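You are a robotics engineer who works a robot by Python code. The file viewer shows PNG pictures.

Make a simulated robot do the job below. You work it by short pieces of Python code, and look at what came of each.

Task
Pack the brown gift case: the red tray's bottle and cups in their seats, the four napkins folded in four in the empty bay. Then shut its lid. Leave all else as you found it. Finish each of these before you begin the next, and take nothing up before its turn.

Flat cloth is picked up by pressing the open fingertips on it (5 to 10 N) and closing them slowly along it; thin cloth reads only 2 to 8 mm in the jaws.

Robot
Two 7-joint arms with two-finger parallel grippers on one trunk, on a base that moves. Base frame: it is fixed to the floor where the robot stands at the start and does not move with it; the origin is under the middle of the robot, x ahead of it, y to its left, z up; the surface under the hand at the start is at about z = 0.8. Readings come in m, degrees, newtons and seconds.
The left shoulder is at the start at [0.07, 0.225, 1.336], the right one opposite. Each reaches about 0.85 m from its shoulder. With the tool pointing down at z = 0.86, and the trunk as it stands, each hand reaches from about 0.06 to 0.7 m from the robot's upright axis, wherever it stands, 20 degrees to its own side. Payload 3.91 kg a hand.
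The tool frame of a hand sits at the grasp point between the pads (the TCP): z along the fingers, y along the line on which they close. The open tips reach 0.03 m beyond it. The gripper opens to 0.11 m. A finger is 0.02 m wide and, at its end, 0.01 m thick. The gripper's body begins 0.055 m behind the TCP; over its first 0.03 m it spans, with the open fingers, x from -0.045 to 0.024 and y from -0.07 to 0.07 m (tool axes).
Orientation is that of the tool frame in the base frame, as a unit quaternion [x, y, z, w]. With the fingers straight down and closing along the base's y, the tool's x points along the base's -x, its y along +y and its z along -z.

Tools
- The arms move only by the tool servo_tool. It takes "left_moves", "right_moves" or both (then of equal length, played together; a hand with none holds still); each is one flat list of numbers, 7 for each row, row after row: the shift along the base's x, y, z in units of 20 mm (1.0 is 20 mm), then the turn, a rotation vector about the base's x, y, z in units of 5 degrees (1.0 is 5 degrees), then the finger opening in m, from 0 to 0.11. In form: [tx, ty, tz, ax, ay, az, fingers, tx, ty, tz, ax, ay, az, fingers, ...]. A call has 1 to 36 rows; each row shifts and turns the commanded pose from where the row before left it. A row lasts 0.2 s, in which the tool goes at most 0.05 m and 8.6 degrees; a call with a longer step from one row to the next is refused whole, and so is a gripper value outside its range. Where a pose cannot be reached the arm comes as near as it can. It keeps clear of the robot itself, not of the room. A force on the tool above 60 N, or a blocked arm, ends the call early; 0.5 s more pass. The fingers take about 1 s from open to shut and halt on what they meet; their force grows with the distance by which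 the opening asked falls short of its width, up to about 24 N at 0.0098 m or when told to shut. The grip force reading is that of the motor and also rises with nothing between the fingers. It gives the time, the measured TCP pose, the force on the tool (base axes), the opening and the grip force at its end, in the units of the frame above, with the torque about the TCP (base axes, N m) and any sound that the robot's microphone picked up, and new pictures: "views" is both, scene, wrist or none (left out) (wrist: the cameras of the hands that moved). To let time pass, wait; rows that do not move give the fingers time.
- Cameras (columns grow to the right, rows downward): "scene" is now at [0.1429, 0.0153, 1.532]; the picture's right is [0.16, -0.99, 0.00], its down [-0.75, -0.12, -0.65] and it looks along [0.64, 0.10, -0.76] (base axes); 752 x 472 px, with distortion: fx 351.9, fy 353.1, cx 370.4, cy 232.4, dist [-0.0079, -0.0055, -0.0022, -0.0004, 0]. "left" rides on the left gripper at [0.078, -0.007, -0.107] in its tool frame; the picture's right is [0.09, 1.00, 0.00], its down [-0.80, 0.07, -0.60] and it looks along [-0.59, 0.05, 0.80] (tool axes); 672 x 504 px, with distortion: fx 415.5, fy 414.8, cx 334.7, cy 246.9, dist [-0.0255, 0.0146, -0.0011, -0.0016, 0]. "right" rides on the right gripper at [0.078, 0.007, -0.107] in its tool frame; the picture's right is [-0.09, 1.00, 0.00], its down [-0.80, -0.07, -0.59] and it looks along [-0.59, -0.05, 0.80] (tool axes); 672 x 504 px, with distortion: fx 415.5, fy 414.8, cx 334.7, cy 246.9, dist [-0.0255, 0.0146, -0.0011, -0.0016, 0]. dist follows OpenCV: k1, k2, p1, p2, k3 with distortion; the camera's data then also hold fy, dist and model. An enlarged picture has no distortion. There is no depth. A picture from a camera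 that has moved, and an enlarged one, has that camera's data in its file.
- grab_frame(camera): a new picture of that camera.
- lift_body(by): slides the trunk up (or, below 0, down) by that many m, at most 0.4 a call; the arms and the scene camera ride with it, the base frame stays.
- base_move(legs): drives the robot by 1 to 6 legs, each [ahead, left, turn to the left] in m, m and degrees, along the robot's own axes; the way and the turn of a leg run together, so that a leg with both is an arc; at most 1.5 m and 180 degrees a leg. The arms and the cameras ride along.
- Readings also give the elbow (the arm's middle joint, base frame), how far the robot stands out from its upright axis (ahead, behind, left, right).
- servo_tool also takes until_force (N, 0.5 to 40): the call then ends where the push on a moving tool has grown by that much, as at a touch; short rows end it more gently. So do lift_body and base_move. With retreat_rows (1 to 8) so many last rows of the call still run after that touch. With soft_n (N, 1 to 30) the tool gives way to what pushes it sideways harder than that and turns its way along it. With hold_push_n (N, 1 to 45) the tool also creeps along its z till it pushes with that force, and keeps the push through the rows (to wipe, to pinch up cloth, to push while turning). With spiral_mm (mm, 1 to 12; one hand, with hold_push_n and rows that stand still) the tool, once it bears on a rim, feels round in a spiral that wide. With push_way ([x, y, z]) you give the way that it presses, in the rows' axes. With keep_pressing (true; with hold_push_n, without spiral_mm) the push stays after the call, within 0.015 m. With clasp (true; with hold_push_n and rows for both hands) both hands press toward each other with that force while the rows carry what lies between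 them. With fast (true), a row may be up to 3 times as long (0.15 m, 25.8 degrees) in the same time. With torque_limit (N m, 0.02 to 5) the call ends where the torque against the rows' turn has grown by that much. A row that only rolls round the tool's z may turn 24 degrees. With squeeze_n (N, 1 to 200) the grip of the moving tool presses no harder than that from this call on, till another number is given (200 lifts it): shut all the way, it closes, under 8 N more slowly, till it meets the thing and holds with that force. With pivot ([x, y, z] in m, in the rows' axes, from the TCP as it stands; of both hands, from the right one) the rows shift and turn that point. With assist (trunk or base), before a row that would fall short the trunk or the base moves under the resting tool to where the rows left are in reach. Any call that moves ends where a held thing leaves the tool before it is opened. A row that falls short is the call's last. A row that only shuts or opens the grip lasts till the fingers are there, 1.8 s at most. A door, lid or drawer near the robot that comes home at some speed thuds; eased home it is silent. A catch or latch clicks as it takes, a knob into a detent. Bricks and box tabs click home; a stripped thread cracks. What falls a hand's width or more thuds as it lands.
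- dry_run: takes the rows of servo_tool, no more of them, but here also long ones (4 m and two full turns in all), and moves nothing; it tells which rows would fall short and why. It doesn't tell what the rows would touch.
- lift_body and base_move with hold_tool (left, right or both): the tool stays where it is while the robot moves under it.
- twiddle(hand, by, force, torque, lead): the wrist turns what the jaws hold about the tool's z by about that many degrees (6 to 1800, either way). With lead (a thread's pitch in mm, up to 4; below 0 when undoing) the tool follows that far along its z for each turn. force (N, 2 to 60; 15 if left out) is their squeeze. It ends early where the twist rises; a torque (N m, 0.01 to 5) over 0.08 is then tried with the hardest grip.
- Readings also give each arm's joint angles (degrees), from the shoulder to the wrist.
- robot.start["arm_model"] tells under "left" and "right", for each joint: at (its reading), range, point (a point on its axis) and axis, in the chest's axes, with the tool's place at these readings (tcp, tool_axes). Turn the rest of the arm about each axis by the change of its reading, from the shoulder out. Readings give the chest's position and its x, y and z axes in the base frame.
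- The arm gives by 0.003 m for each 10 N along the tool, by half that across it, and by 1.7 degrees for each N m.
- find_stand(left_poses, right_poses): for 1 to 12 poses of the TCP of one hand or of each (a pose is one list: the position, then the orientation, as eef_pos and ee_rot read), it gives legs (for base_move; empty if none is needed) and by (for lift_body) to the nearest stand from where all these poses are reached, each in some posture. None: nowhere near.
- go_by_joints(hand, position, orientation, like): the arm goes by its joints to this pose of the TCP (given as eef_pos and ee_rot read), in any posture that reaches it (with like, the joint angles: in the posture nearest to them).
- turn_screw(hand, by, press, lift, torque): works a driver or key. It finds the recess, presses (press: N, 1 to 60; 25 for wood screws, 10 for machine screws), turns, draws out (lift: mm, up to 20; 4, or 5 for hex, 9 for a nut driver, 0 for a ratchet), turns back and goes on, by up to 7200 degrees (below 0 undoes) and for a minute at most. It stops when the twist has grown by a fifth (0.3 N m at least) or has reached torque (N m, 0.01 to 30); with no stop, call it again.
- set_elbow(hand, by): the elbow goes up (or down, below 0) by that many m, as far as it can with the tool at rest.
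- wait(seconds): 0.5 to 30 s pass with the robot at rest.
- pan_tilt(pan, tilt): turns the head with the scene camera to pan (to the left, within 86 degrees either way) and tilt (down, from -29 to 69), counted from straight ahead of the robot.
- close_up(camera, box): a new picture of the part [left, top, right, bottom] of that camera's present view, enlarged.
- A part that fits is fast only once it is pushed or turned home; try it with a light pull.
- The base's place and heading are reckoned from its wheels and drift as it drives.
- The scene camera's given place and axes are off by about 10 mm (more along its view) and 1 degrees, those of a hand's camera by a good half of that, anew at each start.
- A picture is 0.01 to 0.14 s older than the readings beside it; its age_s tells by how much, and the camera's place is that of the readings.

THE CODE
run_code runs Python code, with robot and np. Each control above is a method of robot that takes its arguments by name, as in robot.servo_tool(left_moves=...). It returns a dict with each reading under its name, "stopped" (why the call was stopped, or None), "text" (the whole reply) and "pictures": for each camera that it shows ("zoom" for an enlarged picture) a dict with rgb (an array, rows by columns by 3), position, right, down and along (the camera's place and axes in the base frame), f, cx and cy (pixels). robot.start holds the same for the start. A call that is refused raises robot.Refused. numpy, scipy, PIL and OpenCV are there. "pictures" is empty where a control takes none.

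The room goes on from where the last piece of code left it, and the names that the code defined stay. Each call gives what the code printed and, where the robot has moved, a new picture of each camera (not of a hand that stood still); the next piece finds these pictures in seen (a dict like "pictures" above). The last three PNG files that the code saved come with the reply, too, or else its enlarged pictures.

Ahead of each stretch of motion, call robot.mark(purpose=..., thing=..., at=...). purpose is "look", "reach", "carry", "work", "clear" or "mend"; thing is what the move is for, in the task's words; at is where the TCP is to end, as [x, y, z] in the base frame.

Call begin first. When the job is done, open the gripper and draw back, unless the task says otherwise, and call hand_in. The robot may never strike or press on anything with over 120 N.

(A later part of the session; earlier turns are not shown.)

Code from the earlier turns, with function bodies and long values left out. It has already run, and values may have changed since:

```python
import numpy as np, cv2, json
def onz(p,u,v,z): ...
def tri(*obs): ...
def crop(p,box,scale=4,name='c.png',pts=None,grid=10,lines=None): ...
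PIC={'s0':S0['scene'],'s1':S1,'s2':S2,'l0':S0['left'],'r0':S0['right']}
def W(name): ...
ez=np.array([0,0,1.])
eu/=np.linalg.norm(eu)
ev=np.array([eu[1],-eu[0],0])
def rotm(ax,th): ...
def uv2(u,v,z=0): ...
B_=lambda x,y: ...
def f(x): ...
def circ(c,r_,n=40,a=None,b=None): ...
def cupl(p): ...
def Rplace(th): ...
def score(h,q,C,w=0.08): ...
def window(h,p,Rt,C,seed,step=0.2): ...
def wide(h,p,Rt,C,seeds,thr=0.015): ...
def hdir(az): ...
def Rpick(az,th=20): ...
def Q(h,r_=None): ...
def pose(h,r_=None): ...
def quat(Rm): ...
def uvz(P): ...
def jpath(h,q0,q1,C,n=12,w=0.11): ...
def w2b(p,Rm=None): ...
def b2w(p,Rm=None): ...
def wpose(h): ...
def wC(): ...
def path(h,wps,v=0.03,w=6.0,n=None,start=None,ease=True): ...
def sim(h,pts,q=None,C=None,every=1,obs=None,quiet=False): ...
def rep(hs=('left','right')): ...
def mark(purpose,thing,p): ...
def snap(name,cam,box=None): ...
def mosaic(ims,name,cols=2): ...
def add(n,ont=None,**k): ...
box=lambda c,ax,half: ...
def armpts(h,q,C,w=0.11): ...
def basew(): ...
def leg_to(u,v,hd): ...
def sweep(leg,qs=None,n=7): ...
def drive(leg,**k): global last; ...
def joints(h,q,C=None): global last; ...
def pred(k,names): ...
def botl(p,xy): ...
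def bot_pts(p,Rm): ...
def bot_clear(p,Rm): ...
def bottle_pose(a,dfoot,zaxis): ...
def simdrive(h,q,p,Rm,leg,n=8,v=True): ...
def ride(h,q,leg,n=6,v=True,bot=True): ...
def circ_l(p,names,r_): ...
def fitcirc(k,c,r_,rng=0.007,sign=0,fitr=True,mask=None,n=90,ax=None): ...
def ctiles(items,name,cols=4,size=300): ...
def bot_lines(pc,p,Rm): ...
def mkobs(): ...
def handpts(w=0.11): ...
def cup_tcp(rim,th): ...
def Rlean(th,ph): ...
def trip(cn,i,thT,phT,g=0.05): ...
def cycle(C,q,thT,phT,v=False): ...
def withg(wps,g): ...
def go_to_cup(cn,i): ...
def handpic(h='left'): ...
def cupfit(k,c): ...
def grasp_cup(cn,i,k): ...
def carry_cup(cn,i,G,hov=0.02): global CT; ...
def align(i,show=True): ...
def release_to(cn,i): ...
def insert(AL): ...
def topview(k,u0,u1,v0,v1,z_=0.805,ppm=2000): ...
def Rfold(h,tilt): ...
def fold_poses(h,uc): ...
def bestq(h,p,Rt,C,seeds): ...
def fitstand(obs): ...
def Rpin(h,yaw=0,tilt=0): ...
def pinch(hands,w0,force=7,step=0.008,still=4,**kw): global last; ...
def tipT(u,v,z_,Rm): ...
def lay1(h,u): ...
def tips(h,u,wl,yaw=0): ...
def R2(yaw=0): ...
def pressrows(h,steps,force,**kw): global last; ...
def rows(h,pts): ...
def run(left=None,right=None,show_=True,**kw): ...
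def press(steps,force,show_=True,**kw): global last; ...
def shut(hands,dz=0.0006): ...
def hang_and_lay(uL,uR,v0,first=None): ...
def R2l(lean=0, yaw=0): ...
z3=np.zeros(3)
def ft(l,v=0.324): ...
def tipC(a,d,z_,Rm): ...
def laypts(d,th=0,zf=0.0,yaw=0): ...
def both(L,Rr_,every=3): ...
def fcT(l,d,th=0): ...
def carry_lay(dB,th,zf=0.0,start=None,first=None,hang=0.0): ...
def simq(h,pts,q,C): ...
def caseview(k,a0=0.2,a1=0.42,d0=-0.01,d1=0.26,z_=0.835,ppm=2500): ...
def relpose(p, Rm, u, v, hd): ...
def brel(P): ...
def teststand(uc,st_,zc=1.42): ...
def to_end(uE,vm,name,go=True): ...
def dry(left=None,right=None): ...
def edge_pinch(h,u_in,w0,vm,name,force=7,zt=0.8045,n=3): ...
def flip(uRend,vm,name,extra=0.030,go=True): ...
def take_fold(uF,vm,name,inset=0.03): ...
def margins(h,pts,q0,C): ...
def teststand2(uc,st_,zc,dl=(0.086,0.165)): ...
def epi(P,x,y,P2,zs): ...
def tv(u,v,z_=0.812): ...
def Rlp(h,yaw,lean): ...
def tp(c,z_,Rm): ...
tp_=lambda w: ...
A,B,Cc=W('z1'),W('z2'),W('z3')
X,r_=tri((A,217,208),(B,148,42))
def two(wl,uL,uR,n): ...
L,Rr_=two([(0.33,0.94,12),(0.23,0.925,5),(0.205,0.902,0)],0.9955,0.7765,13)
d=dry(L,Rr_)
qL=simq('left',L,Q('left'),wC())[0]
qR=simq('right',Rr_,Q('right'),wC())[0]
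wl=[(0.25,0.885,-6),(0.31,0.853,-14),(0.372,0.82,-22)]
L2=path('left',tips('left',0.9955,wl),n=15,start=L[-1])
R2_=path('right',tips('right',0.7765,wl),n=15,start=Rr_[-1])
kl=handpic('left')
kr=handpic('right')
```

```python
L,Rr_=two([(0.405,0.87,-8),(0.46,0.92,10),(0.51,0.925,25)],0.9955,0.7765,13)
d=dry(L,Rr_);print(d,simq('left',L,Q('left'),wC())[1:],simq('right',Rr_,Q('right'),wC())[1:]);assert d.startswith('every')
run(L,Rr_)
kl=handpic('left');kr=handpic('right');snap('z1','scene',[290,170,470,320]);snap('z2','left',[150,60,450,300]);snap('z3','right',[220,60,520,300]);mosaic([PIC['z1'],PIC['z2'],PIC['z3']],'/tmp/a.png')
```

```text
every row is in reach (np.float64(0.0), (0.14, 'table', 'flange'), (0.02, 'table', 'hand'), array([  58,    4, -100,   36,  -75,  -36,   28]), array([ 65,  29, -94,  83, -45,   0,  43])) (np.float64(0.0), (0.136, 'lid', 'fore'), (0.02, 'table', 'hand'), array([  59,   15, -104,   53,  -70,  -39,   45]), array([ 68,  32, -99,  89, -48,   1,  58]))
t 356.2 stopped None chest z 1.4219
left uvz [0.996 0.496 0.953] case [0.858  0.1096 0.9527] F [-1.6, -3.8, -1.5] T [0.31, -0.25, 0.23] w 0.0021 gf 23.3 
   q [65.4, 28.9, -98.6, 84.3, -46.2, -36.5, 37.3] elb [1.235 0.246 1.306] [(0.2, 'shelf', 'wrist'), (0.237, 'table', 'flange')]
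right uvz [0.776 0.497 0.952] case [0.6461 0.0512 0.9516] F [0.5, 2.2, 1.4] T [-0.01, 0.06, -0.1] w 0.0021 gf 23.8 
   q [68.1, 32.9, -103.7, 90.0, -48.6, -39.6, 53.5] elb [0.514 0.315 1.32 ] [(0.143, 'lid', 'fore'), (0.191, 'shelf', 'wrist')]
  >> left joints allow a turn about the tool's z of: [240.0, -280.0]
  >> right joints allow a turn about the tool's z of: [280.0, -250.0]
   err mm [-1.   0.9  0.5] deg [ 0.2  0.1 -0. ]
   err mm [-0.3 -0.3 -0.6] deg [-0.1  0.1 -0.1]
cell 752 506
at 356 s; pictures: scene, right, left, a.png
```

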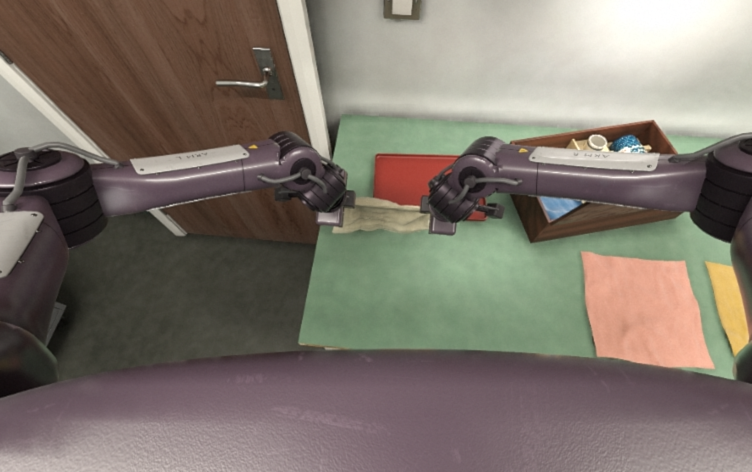

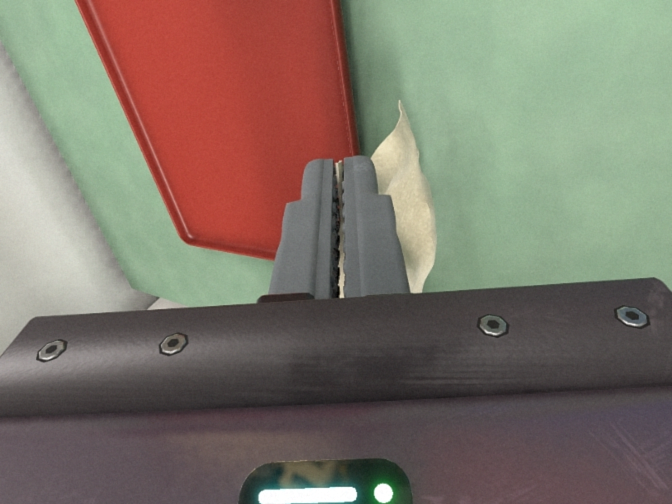

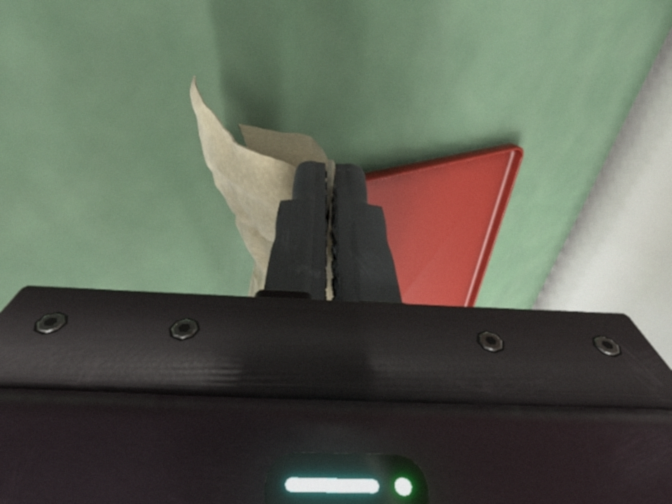

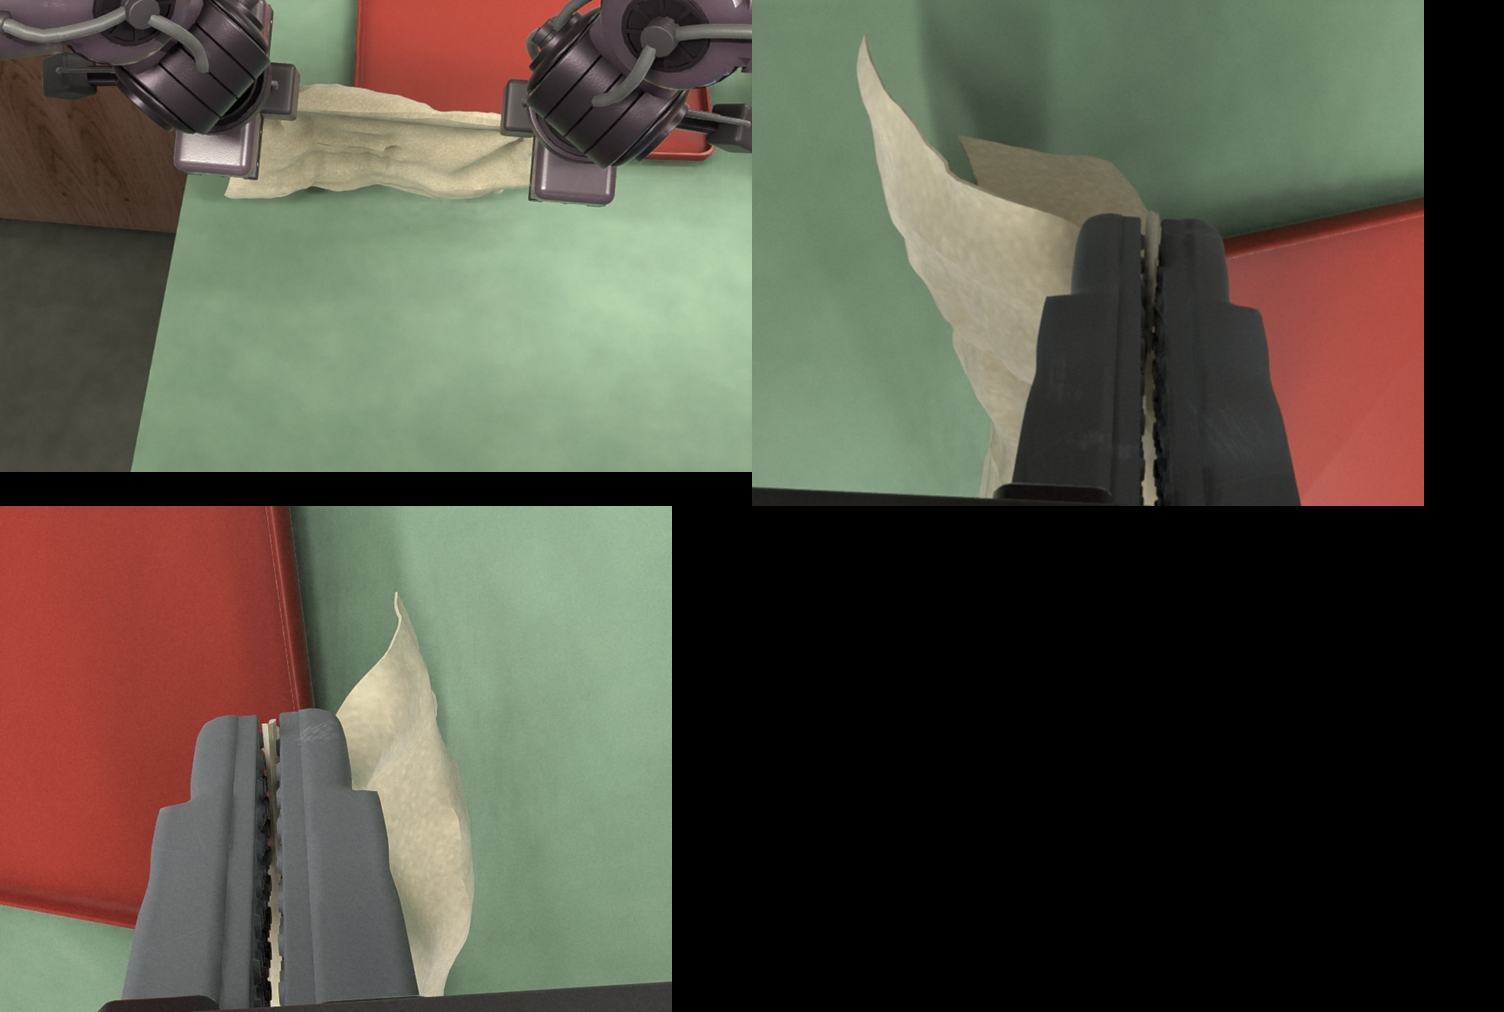

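```python
L,Rr_=two([(0.485,0.89,28),(0.45,0.872,30),(0.39,0.864,30),(0.33,0.85,30),(0.283,0.82,28)],0.9955,0.7765,20)
d=dry(L,Rr_);print(d,simq('left',L,Q('left'),wC())[1:],simq('right',Rr_,Q('right'),wC())[1:]);assert d.startswith('every')
run(L,Rr_)
kl=handpic('left');kr=handpic('right');snap('z1','scene',[300,220,460,355]);print(kl,kr)
mosaic([topview(kl,0.90,1.05,0.22,0.45,ppm=2400),topview(kr,0.72,0.87,0.22,0.45,ppm=2400),topview('z1',0.73,1.04,0.22,0.45,ppm=2400)],'/tmp/a.png',cols=2)
```

```text
every row is in reach (np.float64(0.0), (0.125, 'table', 'flange'), (0.013, 'table', 'hand'), array([  55,   29, -130,   83,  -44,  -58,   27]), array([ 65,  37, -99, 104,   0, -36,  36])) (np.float64(0.0), (0.125, 'table', 'flange'), (0.013, 'table', 'hand'), array([  55,   28, -130,   89,  -47,  -66,   50]), array([  68,   34, -104,  104,  -15,  -40,   53]))
t 360.7 stopped None chest z 1.4211
left uvz [0.996 0.268 0.847] case [ 0.9196 -0.1103  0.8467] F [-2.5, -4.1, -1.8] T [0.39, -0.35, 0.18] w 0.0024 gf 24.0 
   q [55.3, 33.1, -131.8, 102.7, 1.8, -58.8, 27.4] elb [1.255 0.203 1.263] [(0.127, 'table', 'flange'), (0.401, 'shelf', 'upper')]
right uvz [0.776 0.268 0.847] case [ 0.7083 -0.1689  0.8474] F [0.8, 1.1, -1.0] T [-0.15, 0.01, -0.04] w 0.0021 gf 24.1 
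   q [54.8, 27.8, -130.6, 102.7, -13.8, -66.8, 52.9] elb [0.531 0.287 1.254] [(0.127, 'table', 'flange'), (0.152, 'lid', 'upper')]
  >> left joints allow a turn about the tool's z of: [230.0, -270.0]
  >> right joints allow a turn about the tool's z of: [270.0, -270.0]
   err mm [-1.   0.7  0.2] deg [-0.2 -0.4  0.2]
   err mm [-0.5  0.1  0.9] deg [-0.1 -0.2  0.2]
l113 r114
cell 744 552
at 361 s; pictures: scene, right, left, a.png
```

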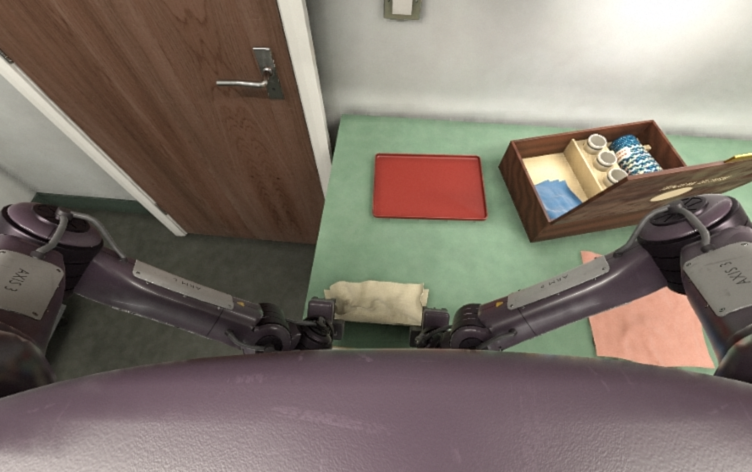

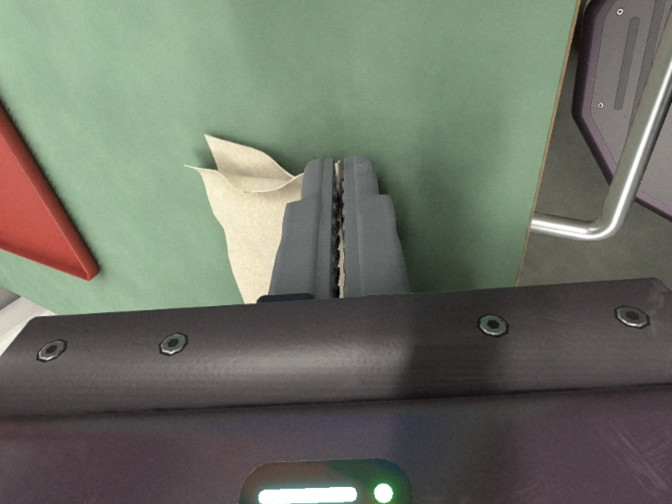

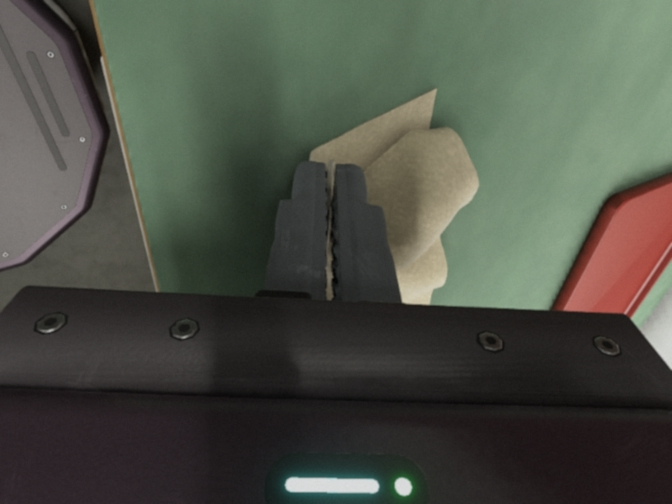

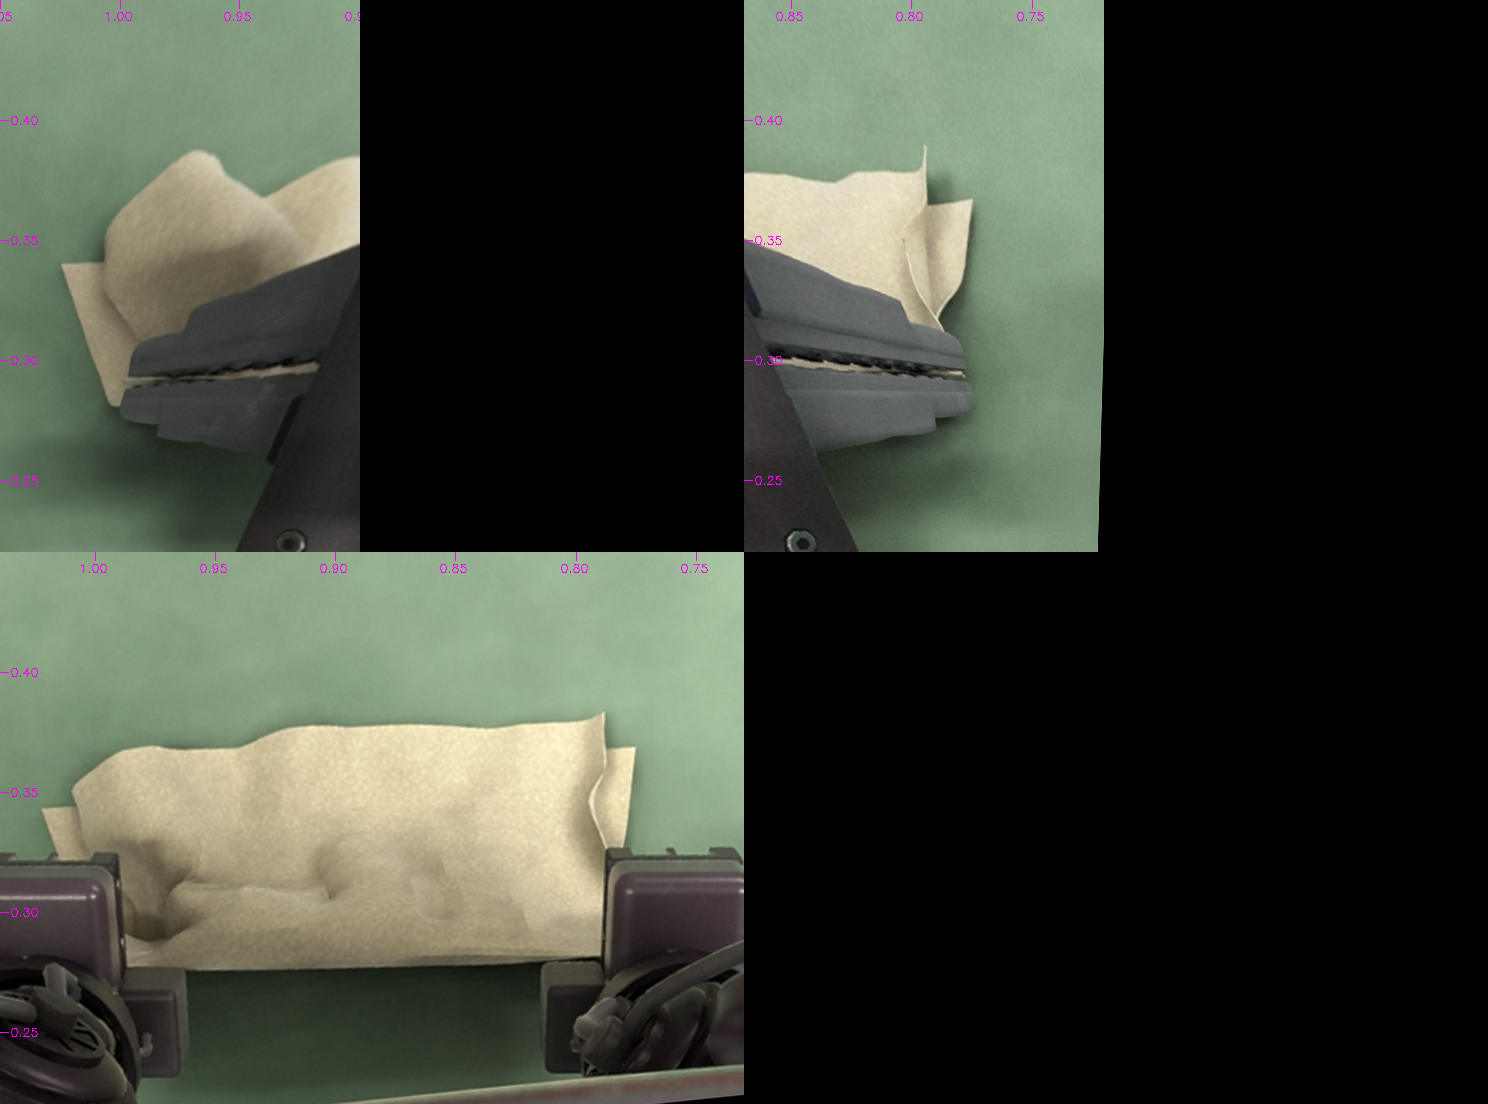

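```python
pl,Rl=wpose('left');pr,Rr=wpose('right')
L=[(pl,Rl,0.026)]+path('left',[(pl-0.02*ev+0.035*ez,Rl,0.026),(uv2(1.03,0.31,0.905),Rlp('left',0,10),0.04)],start=(pl,Rl,0.026),n=9)
Rr_=[(pr,Rr,0.026)]+path('right',[(pr-0.02*ev+0.035*ez,Rr,0.026),(uv2(0.745,0.31,0.905),Rlp('right',0,-10),0.04)],start=(pr,Rr,0.026),n=9)
d=dry(L,Rr_);print(d);assert d.startswith('every')
run(L,Rr_)
kl=handpic('left');kr=handpic('right');snap('z1','scene',[310,250,450,350]);print(kl,kr)
mosaic([topview('z1',0.73,1.05,0.23,0.42,z_=0.808,ppm=4000)],'/tmp/a.png',cols=1)
```

```text
every row is in reach
t 363.8 stopped None chest z 1.4208
left uvz [1.03  0.311 0.905] case [ 0.9408 -0.0596  0.9054] F [-0.2, -1.2, -0.2] T [0.09, 0.04, -0.08] w 0.0403 gf 0.0 
   q [60.6, 44.5, -104.2, 100.5, -50.5, -19.2, 42.2] elb [1.299 0.188 1.305] [(0.2, 'table', 'flange'), (0.292, 'shelf', 'wrist')]
right uvz [0.745 0.311 0.905] case [ 0.6666 -0.1368  0.9053] F [0.3, 0.2, 0.0] T [0.0, 0.08, 0.02] w 0.0403 gf 0.1 
   q [57.8, 47.7, -104.5, 106.3, -47.8, -25.0, 53.9] elb [0.446 0.26  1.301] [(0.142, 'lid', 'fore'), (0.199, 'table', 'flange')]
  >> left joints allow a turn about the tool's z of: [230.0, -140.0]
  >> right joints allow a turn about the tool's z of: [130.0, -240.0]
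   err mm [ 0.7 -0.4  0.4] deg [0.1 0.2 0.1]
   err mm [ 0.5 -0.2  0.3] deg [ 0.1  0.6 -0. ]
l115 r116
cell 1280 759
at 364 s; pictures: scene, right, left, a.png
```

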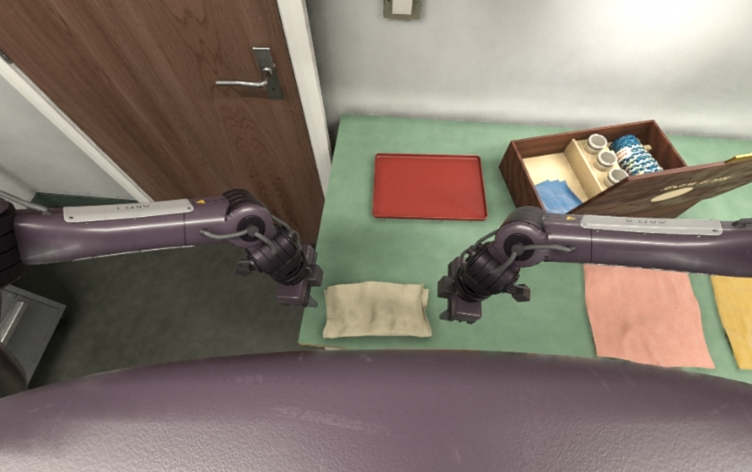

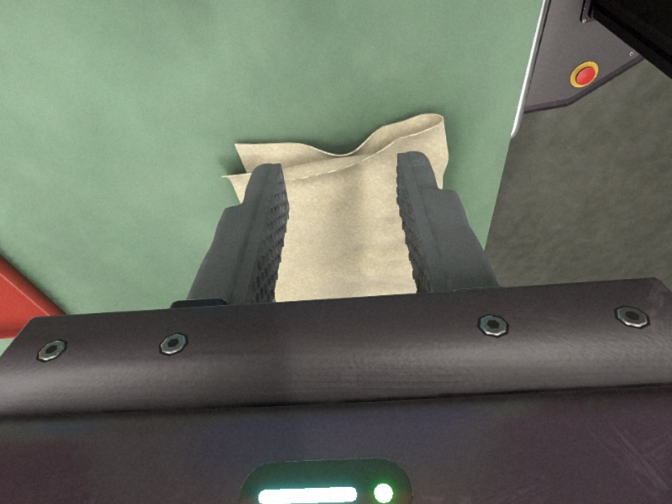

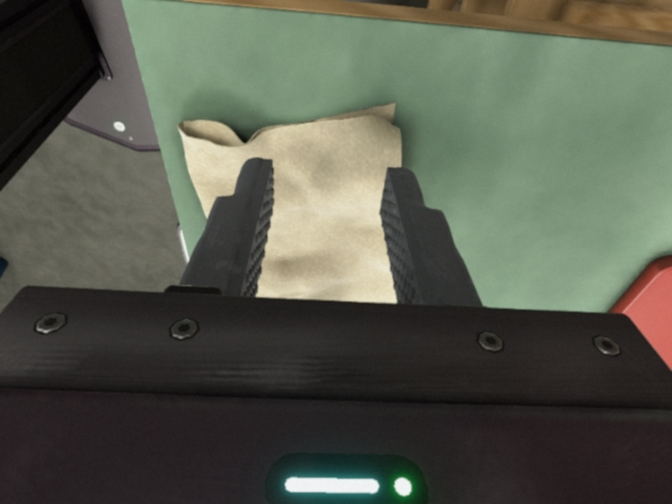

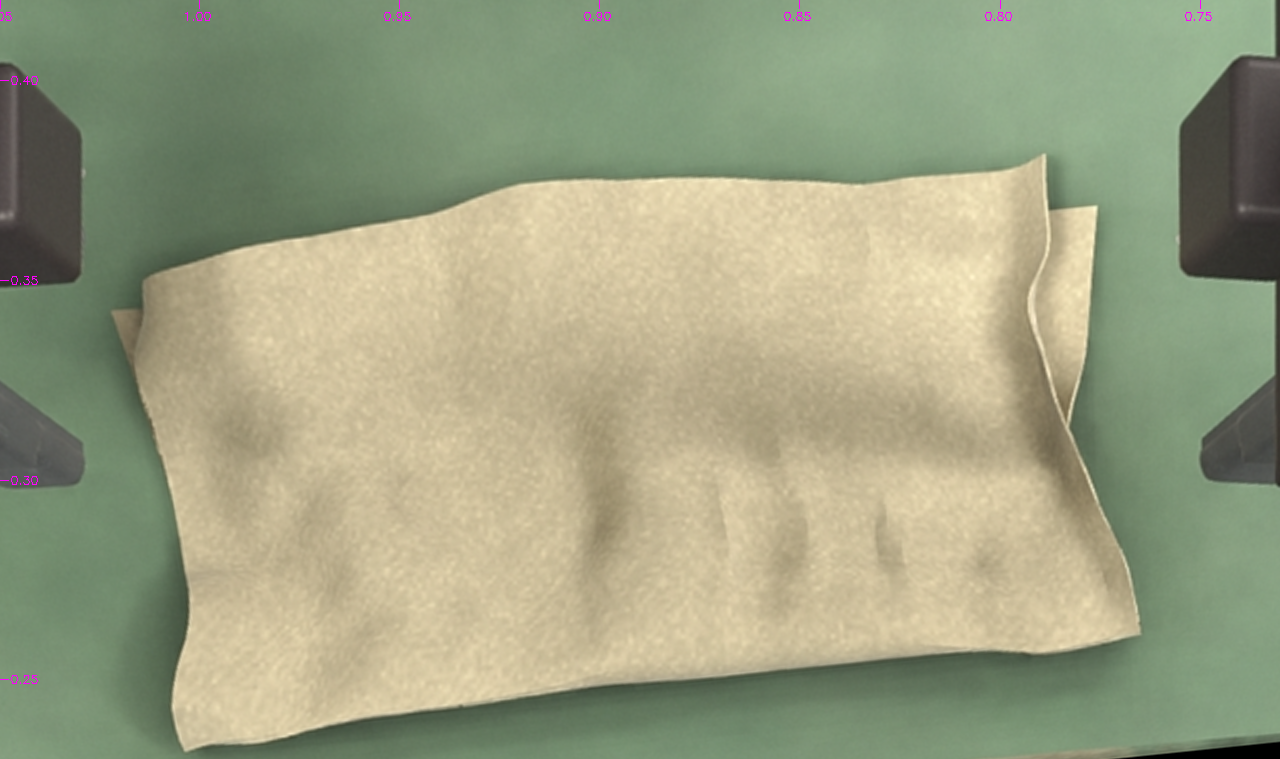

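```python
class SF:
    def __init__(s,EL,ER):
        s.EL=uv2(*EL);s.ER=uv2(*ER);d=s.EL-s.ER;s.len=np.linalg.norm(d);s.s=d/s.len;s.yaw=float(np.degrees(np.arctan2(-s.s@ev,s.s@eu)));s.n=rotm([0,0,1],np.radians(s.yaw))@ev
    def R(s,lean): return R2l(lean,s.yaw)
    def T(s,x,z_,lean,g=0.0,y=0.0):   # x: distance of the tips from the right end
        Rm=s.R(lean);return (s.ER+x*s.s+y*s.n+z_*ez-0.03*Rm[:,2],Rm,g)
    def x(s,P): return float((P-s.ER)@s.s)
S=SF((1.006,0.292),(0.777,0.318));print(S.len,S.yaw)
w0=0.05;xin=S.len-0.036
Rr_=path('right',[(uv2(0.87,0.30,0.91),R2l(-6,-40),0.045),S.T(xin+w0/2-0.003,0.848,0,w0),S.T(xin+w0/2,0.816,1.5,w0)],n=17)
L=path('left',[(uv2(1.12,0.30,0.915),R2l(8,45),0.044),(uv2(1.20,0.30,0.92),R2l(10,7),0.05)],n=15)
g=both(L,Rr_,0);d=dry(L,Rr_);print(g,d,simq('right',Rr_,Q('right'),wC())[1:]);assert g>0.04 and d.startswith('every')
mark('reach','cream napkin',Rr_[-1][0]);run(L,Rr_)
kl=handpic('left');kr=handpic('right');snap('z2','left',[500,20,672,250])
mosaic([topview(kr,0.90,1.06,0.21,0.38,ppm=3500),PIC['z2']],'/tmp/a.png',cols=2)
```

```text
0.2304712563423039 6.477459761941947
0.10121562732990064 every row is in reach (np.float64(0.0), (0.14, 'table', 'flange'), (0.011, 'table', 'hand'), array([  58,  -18, -122,   54,  -60,  -30,  -14]), array([  66,   46, -105,  105,  -49,  -11,   53]))
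t 368.1 stopped None chest z 1.4212
left uvz [1.2   0.3   0.919] case [ 1.107  -0.0241  0.9191] F [-0.8, -1.3, 0.1] T [0.17, -0.08, 0.0] w 0.0493 gf 0.0 
   q [75.9, 65.4, -121.9, 100.8, -41.1, -5.2, -58.3] elb [1.361 0.119 1.377] [(0.264, 'table', 'flange'), (0.352, 'shelf', 'wrist')]
right uvz [0.996 0.293 0.846] case [ 0.9129 -0.086   0.8457] F [0.8, -1.3, 1.0] T [0.11, 0.07, 0.07] w 0.05 gf 0.0 
   q [58.7, -15.5, -119.1, 55.4, -58.1, -14.4, -16.1] elb [0.756 0.286 1.265] [(0.142, 'table', 'flange'), (0.274, 'lid', 'upper')]
  >> left joints allow a turn about the tool's z of: [120.0, -240.0]
  >> right joints allow a turn about the tool's z of: [210.0, -30.0]
   err mm [-0.2 -0.5 -0.9] deg [ 0.2  0.1 -0.2]
   err mm [-0.3  0.1 -0.3] deg [0.4 0.1 0.3]
cell 672 595
at 368 s; pictures: scene, right, left, a.png
```

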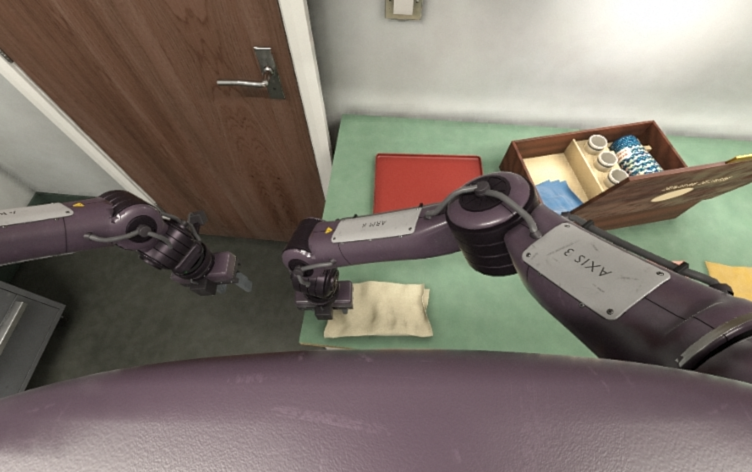

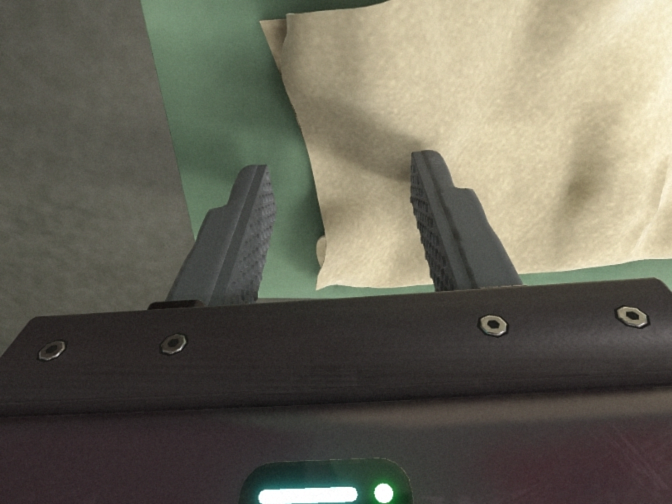

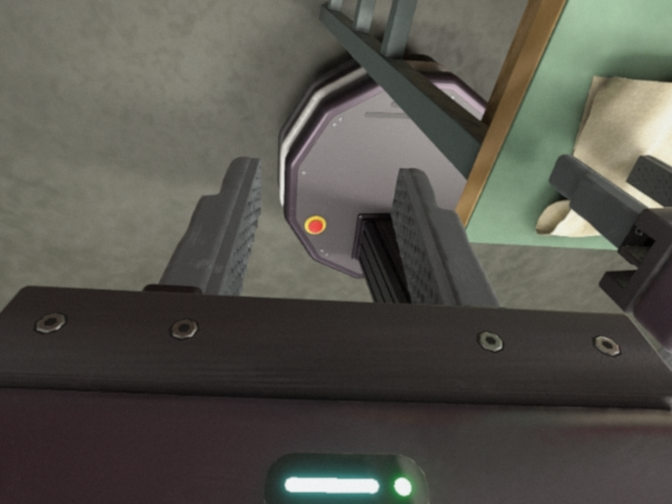

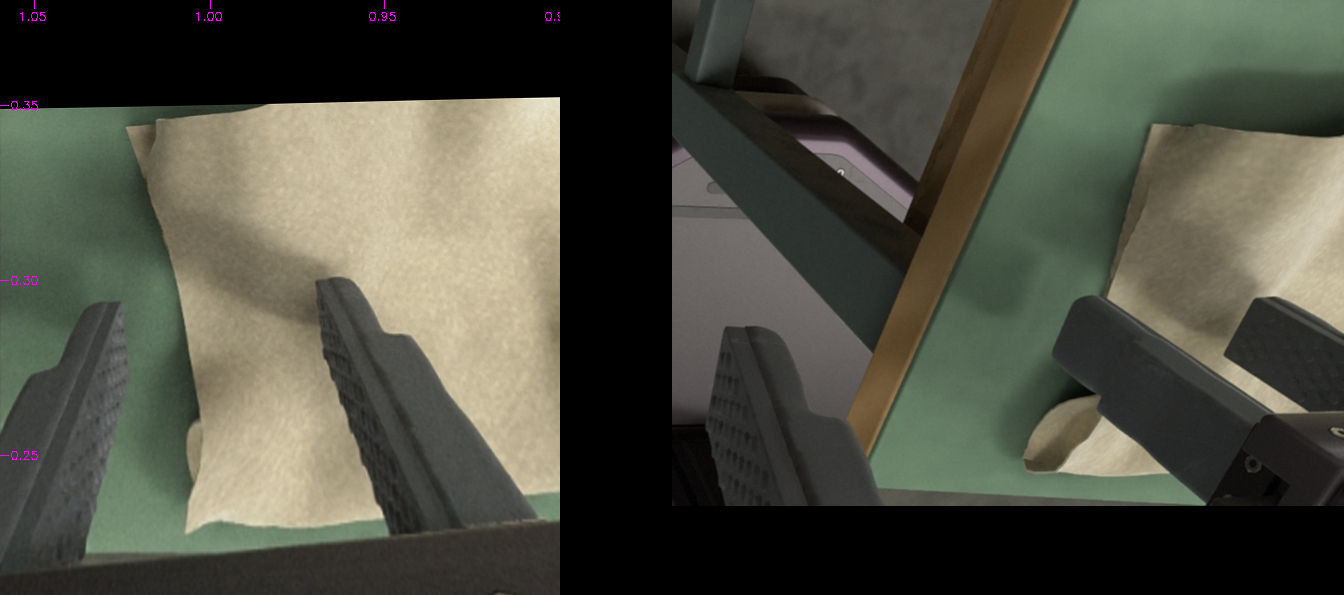

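```python
def edge_pinch(h,S,xin,w0,name,force=7,zt=0.8045,n=3,lean=1.5,y=0.0):
    P=path(h,[S.T(xin+w0/2,zt,lean,w0,y)],n=n)
    run(**{h:P},show_=False)
    mark('work',name,S.T(xin+0.007,0.802,lean,0,y)[0])
    k=int(round((w0-0.014)/0.005));gs=np.linspace(w0,0.014,k+1)[1:]
    press({h:[(z3,w0)]*4+[(-(w0-0.014)/2/k*S.s,float(g)) for g in gs]+[(z3,0.014)]},force,show_=False)
    k1=handpic(h);shut([h]);return k1
k1=edge_pinch('right',S,xin,w0,'cream napkin')
k2=handpic('right');snap('z2','left',[500,20,672,250])
mosaic([crop(PIC[k1],(200,0,480,300),2,None),crop(PIC[k2],(200,0,480,300),2,None),PIC['z2']],'/tmp/a.png',cols=3)
```

```text
t 377.0 stopped None chest z 1.4212
right uvz [0.978 0.295 0.832] case [ 0.8948 -0.0885  0.8319] F [1.5, -0.4, 0.2] T [0.03, 0.24, 0.01] w 0.0032 gf 4.6 
   q [55.5, -12.0, -115.8, 55.3, -58.1, -19.1, -20.4] elb [0.739 0.284 1.25 ] [(0.128, 'table', 'flange'), (0.256, 'lid', 'upper')]
  >> right joints allow a turn about the tool's z of: [300.0, -60.0]
   err mm [-0.7 -2.1  0.3] deg [-0.1 -0.2  0. ]
cell 672 600
at 377 s; pictures: scene, right
```

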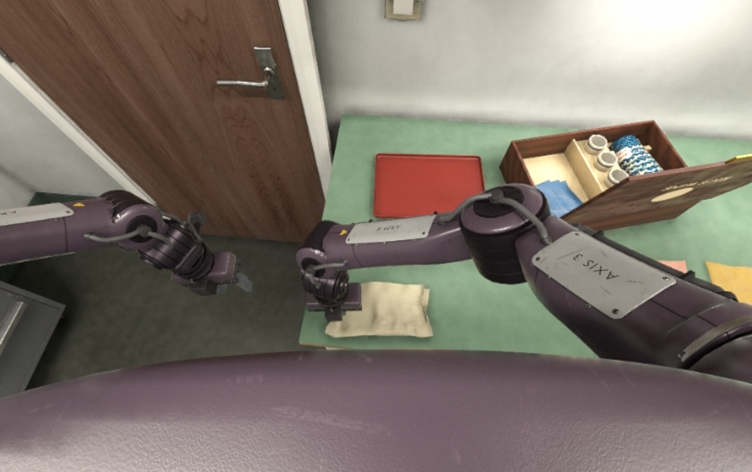

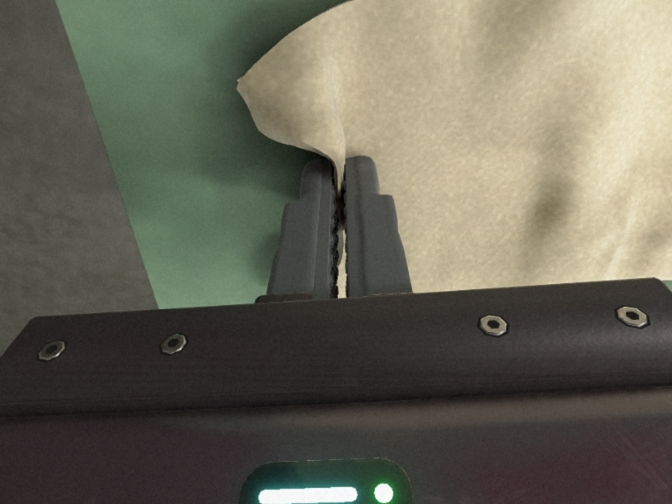

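View /tmp/a.png

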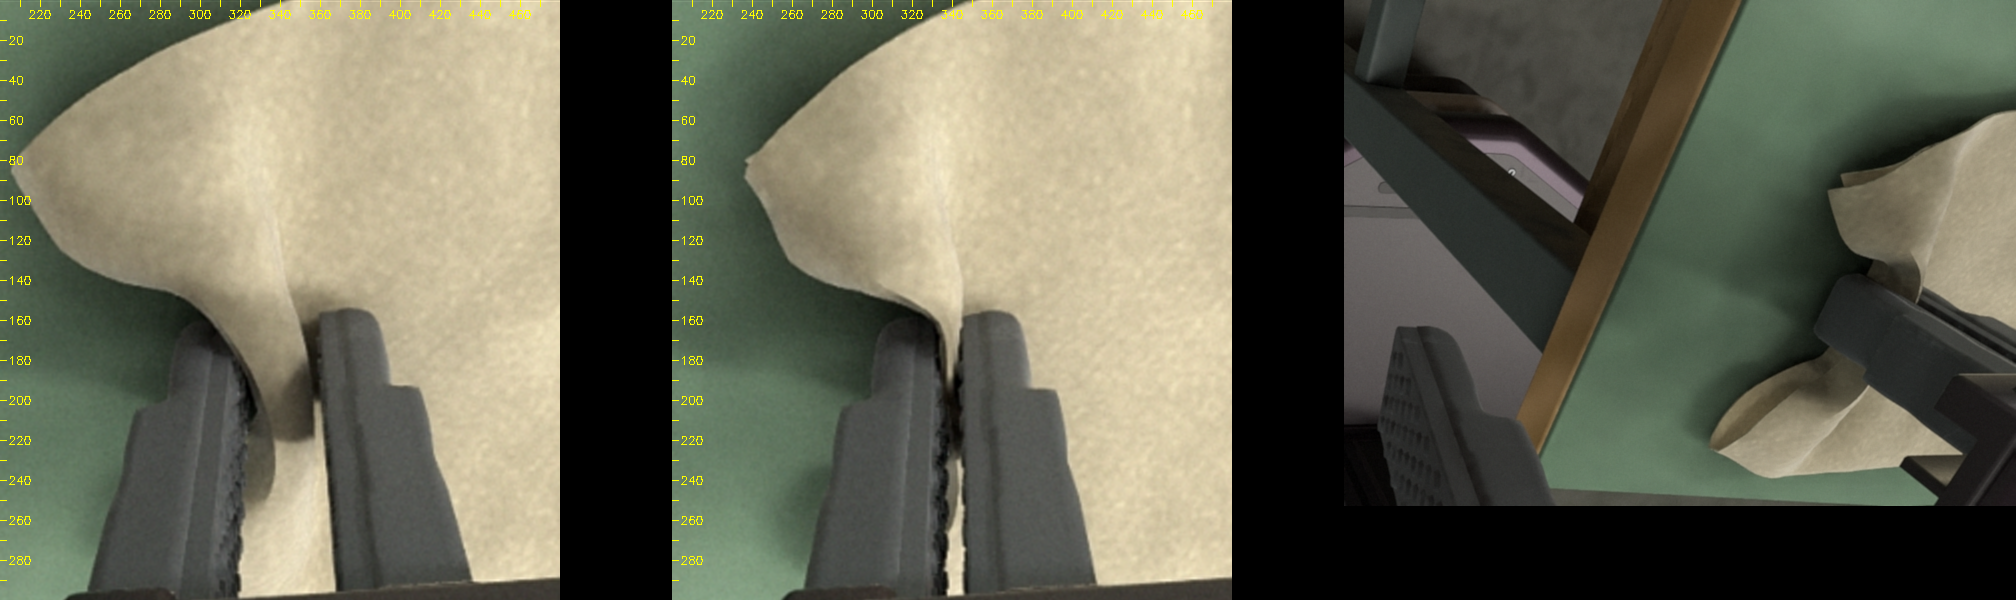

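```python
def flip(S,name,extra=0.030,go=True,y1=0.0):
    p,Rm=wpose('right');t=p+0.03*Rm[:,2];x0=S.x(t);y0=float((t-S.ER)@S.n);D=x0-extra
    sh=[(0.03,0.826,-3),(0.19,0.863,-14),(0.40,0.879,-25),(0.62,0.877,-36),(0.84,0.856,-46),(1.0,0.827,-50)]
    P=path('right',[S.T(x0-s*D,0.803+(z_-0.803)*min(1,D/0.19) if 0.1<s<0.9 else z_,le,0.0,y0+(y1-y0)*s) for s,z_,le in sh],n=17)
    r_=simq('right',P[1:],Q('right'),wC());d=dry(None,P);print(round(x0,3),r_[1:],d)
    if not go: return
    assert r_[2][0]>0.02 and r_[3][0]>0.005 and d.startswith('every')
    mark('work',name,P[-1][0]);run(None,P)
flip(S,'cream napkin')
snap('z1','scene',[340,250,460,350])
mosaic([topview('z1',0.73,0.96,0.22,0.42,z_=0.812,ppm=4000)],'/tmp/b.png',cols=1)
```

```text
0.201 (np.float64(0.0), (0.091, 'table', 'flange'), (0.017, 'table', 'hand'), array([  51,   -6, -118,   65,  -56,  -20,  -56]), array([  63,   44, -113,   97,   -3,   23,  -20])) every row is in reach
t 380.8 stopped None chest z 1.4204
right uvz [0.783 0.317 0.847] case [ 0.7018 -0.1203  0.8465] F [-1.8, 2.4, 0.4] T [-0.03, -0.31, -0.33] w 0.0032 gf 4.7 
   q [50.6, 44.4, -117.7, 81.7, -3.5, 23.1, -56.2] elb [0.456 0.248 1.27 ] [(0.092, 'table', 'flange'), (0.128, 'lid', 'fore')]
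  >> right joints allow a turn about the tool's z of: [290.0, -130.0]
   err mm [-0.5 -0.5  0.2] deg [ 0.5  0.1 -0. ]
cell 919 799
at 381 s; pictures: scene, right, b.png
```

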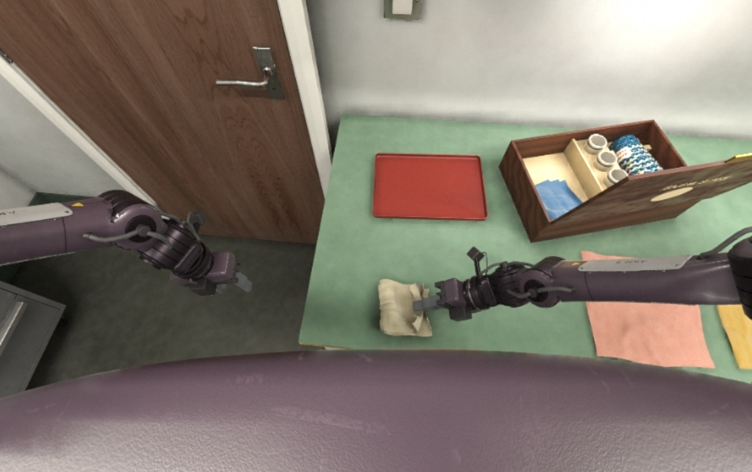

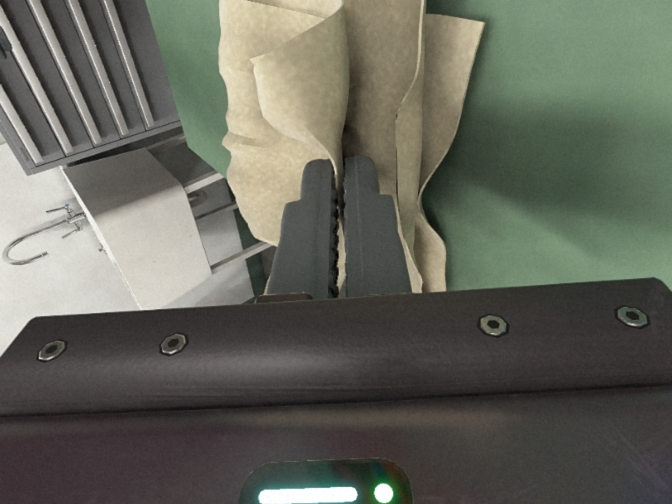

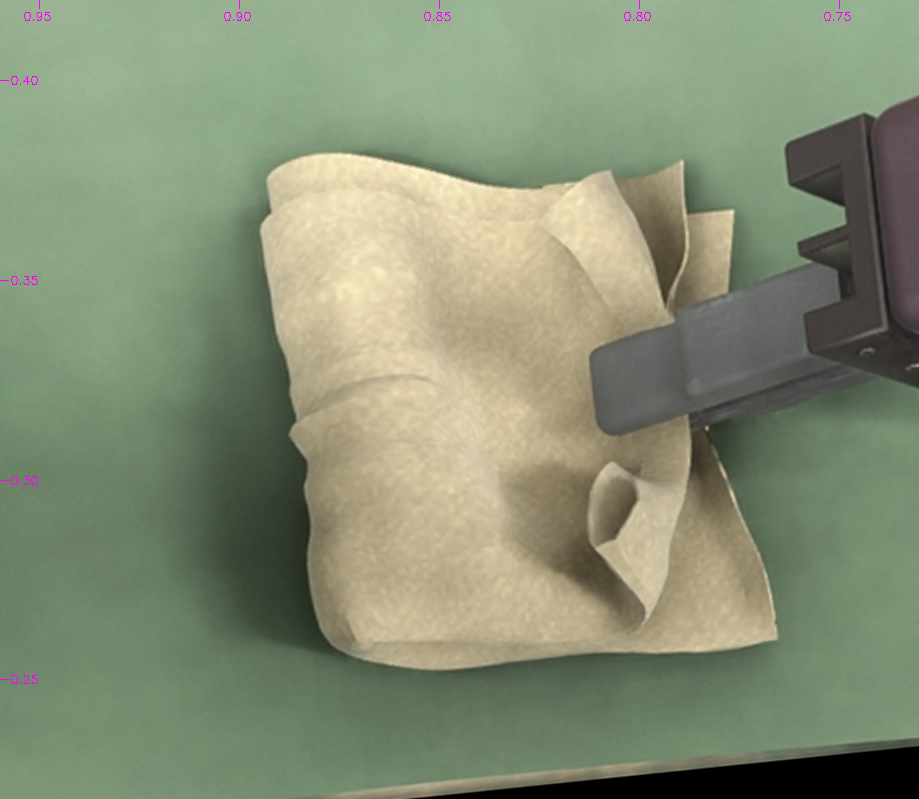

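```python
def take_fold(S,xF,name,inset=0.036,w0=0.05,y=0.0,lean=1.0):
    xc=xF-inset+w0/2
    L=path('left',[S.T(xc+0.10,0.885,6,w0,y),S.T(xc+0.003,0.852,lean,w0,y),S.T(xc,0.8075,lean,w0,y)],v=0.035)
    g=both(L+[S.T(xF-inset+0.002,0.803,lean,0.005,y)],None,0);d=dry(L);r_=simq('left',L,Q('left'),wC());print(g,d,r_[1:])
    assert g>0.012 and d.startswith('every') and r_[2][0]>0.02
    mark('reach',name,L[-1][0]);run(L,None,show_=False)
    k0=handpic('left')
    mark('work',name,S.T(xF-inset+0.007,0.802,lean,0,y)[0])
    k=int(round((w0-0.014)/0.005));gs=np.linspace(w0,0.014,k+1)[1:]
    press({'left':[(z3,w0)]*3+[(-(w0-0.014)/2/k*S.s,float(g)) for g in gs]+[(z3,0.014)]},7,show_=False)
    k1=handpic('left');shut(['left']);return k0,k1
k0,k1=take_fold(S,0.108,'cream napkin',y=0.004)
k2=handpic('left');mosaic([PIC[k0],PIC[k1]],'/tmp/b.png')
```

```text
0.01979338372257433 every row is in reach (np.float64(0.0), (0.132, 'table', 'flange'), (0.003, 'table', 'hand'), array([  59,    5, -122,   73,  -58,  -22,  -56]), array([  75,   64, -113,  106,  -41,   -6,  -16]))
t 388.7 stopped None chest z 1.4209
left uvz [0.857 0.313 0.833] case [ 0.7741 -0.1045  0.8331] F [0.7, 0.5, 1.2] T [-0.04, 0.04, 0.0] w 0.0032 gf 24.1 
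   q [57.7, 2.3, -115.0, 70.3, -53.6, -22.1, -21.5] elb [1.102 0.263 1.253] [(0.129, 'table', 'flange'), (0.304, 'shelf', 'upper')]
  >> left joints allow a turn about the tool's z of: [170.0, -340.0]
   err mm [-0.8 -0.4 -0.1] deg [0.  0.  0.5]
cell 672 504
at 389 s; pictures: scene, left, b.png
```

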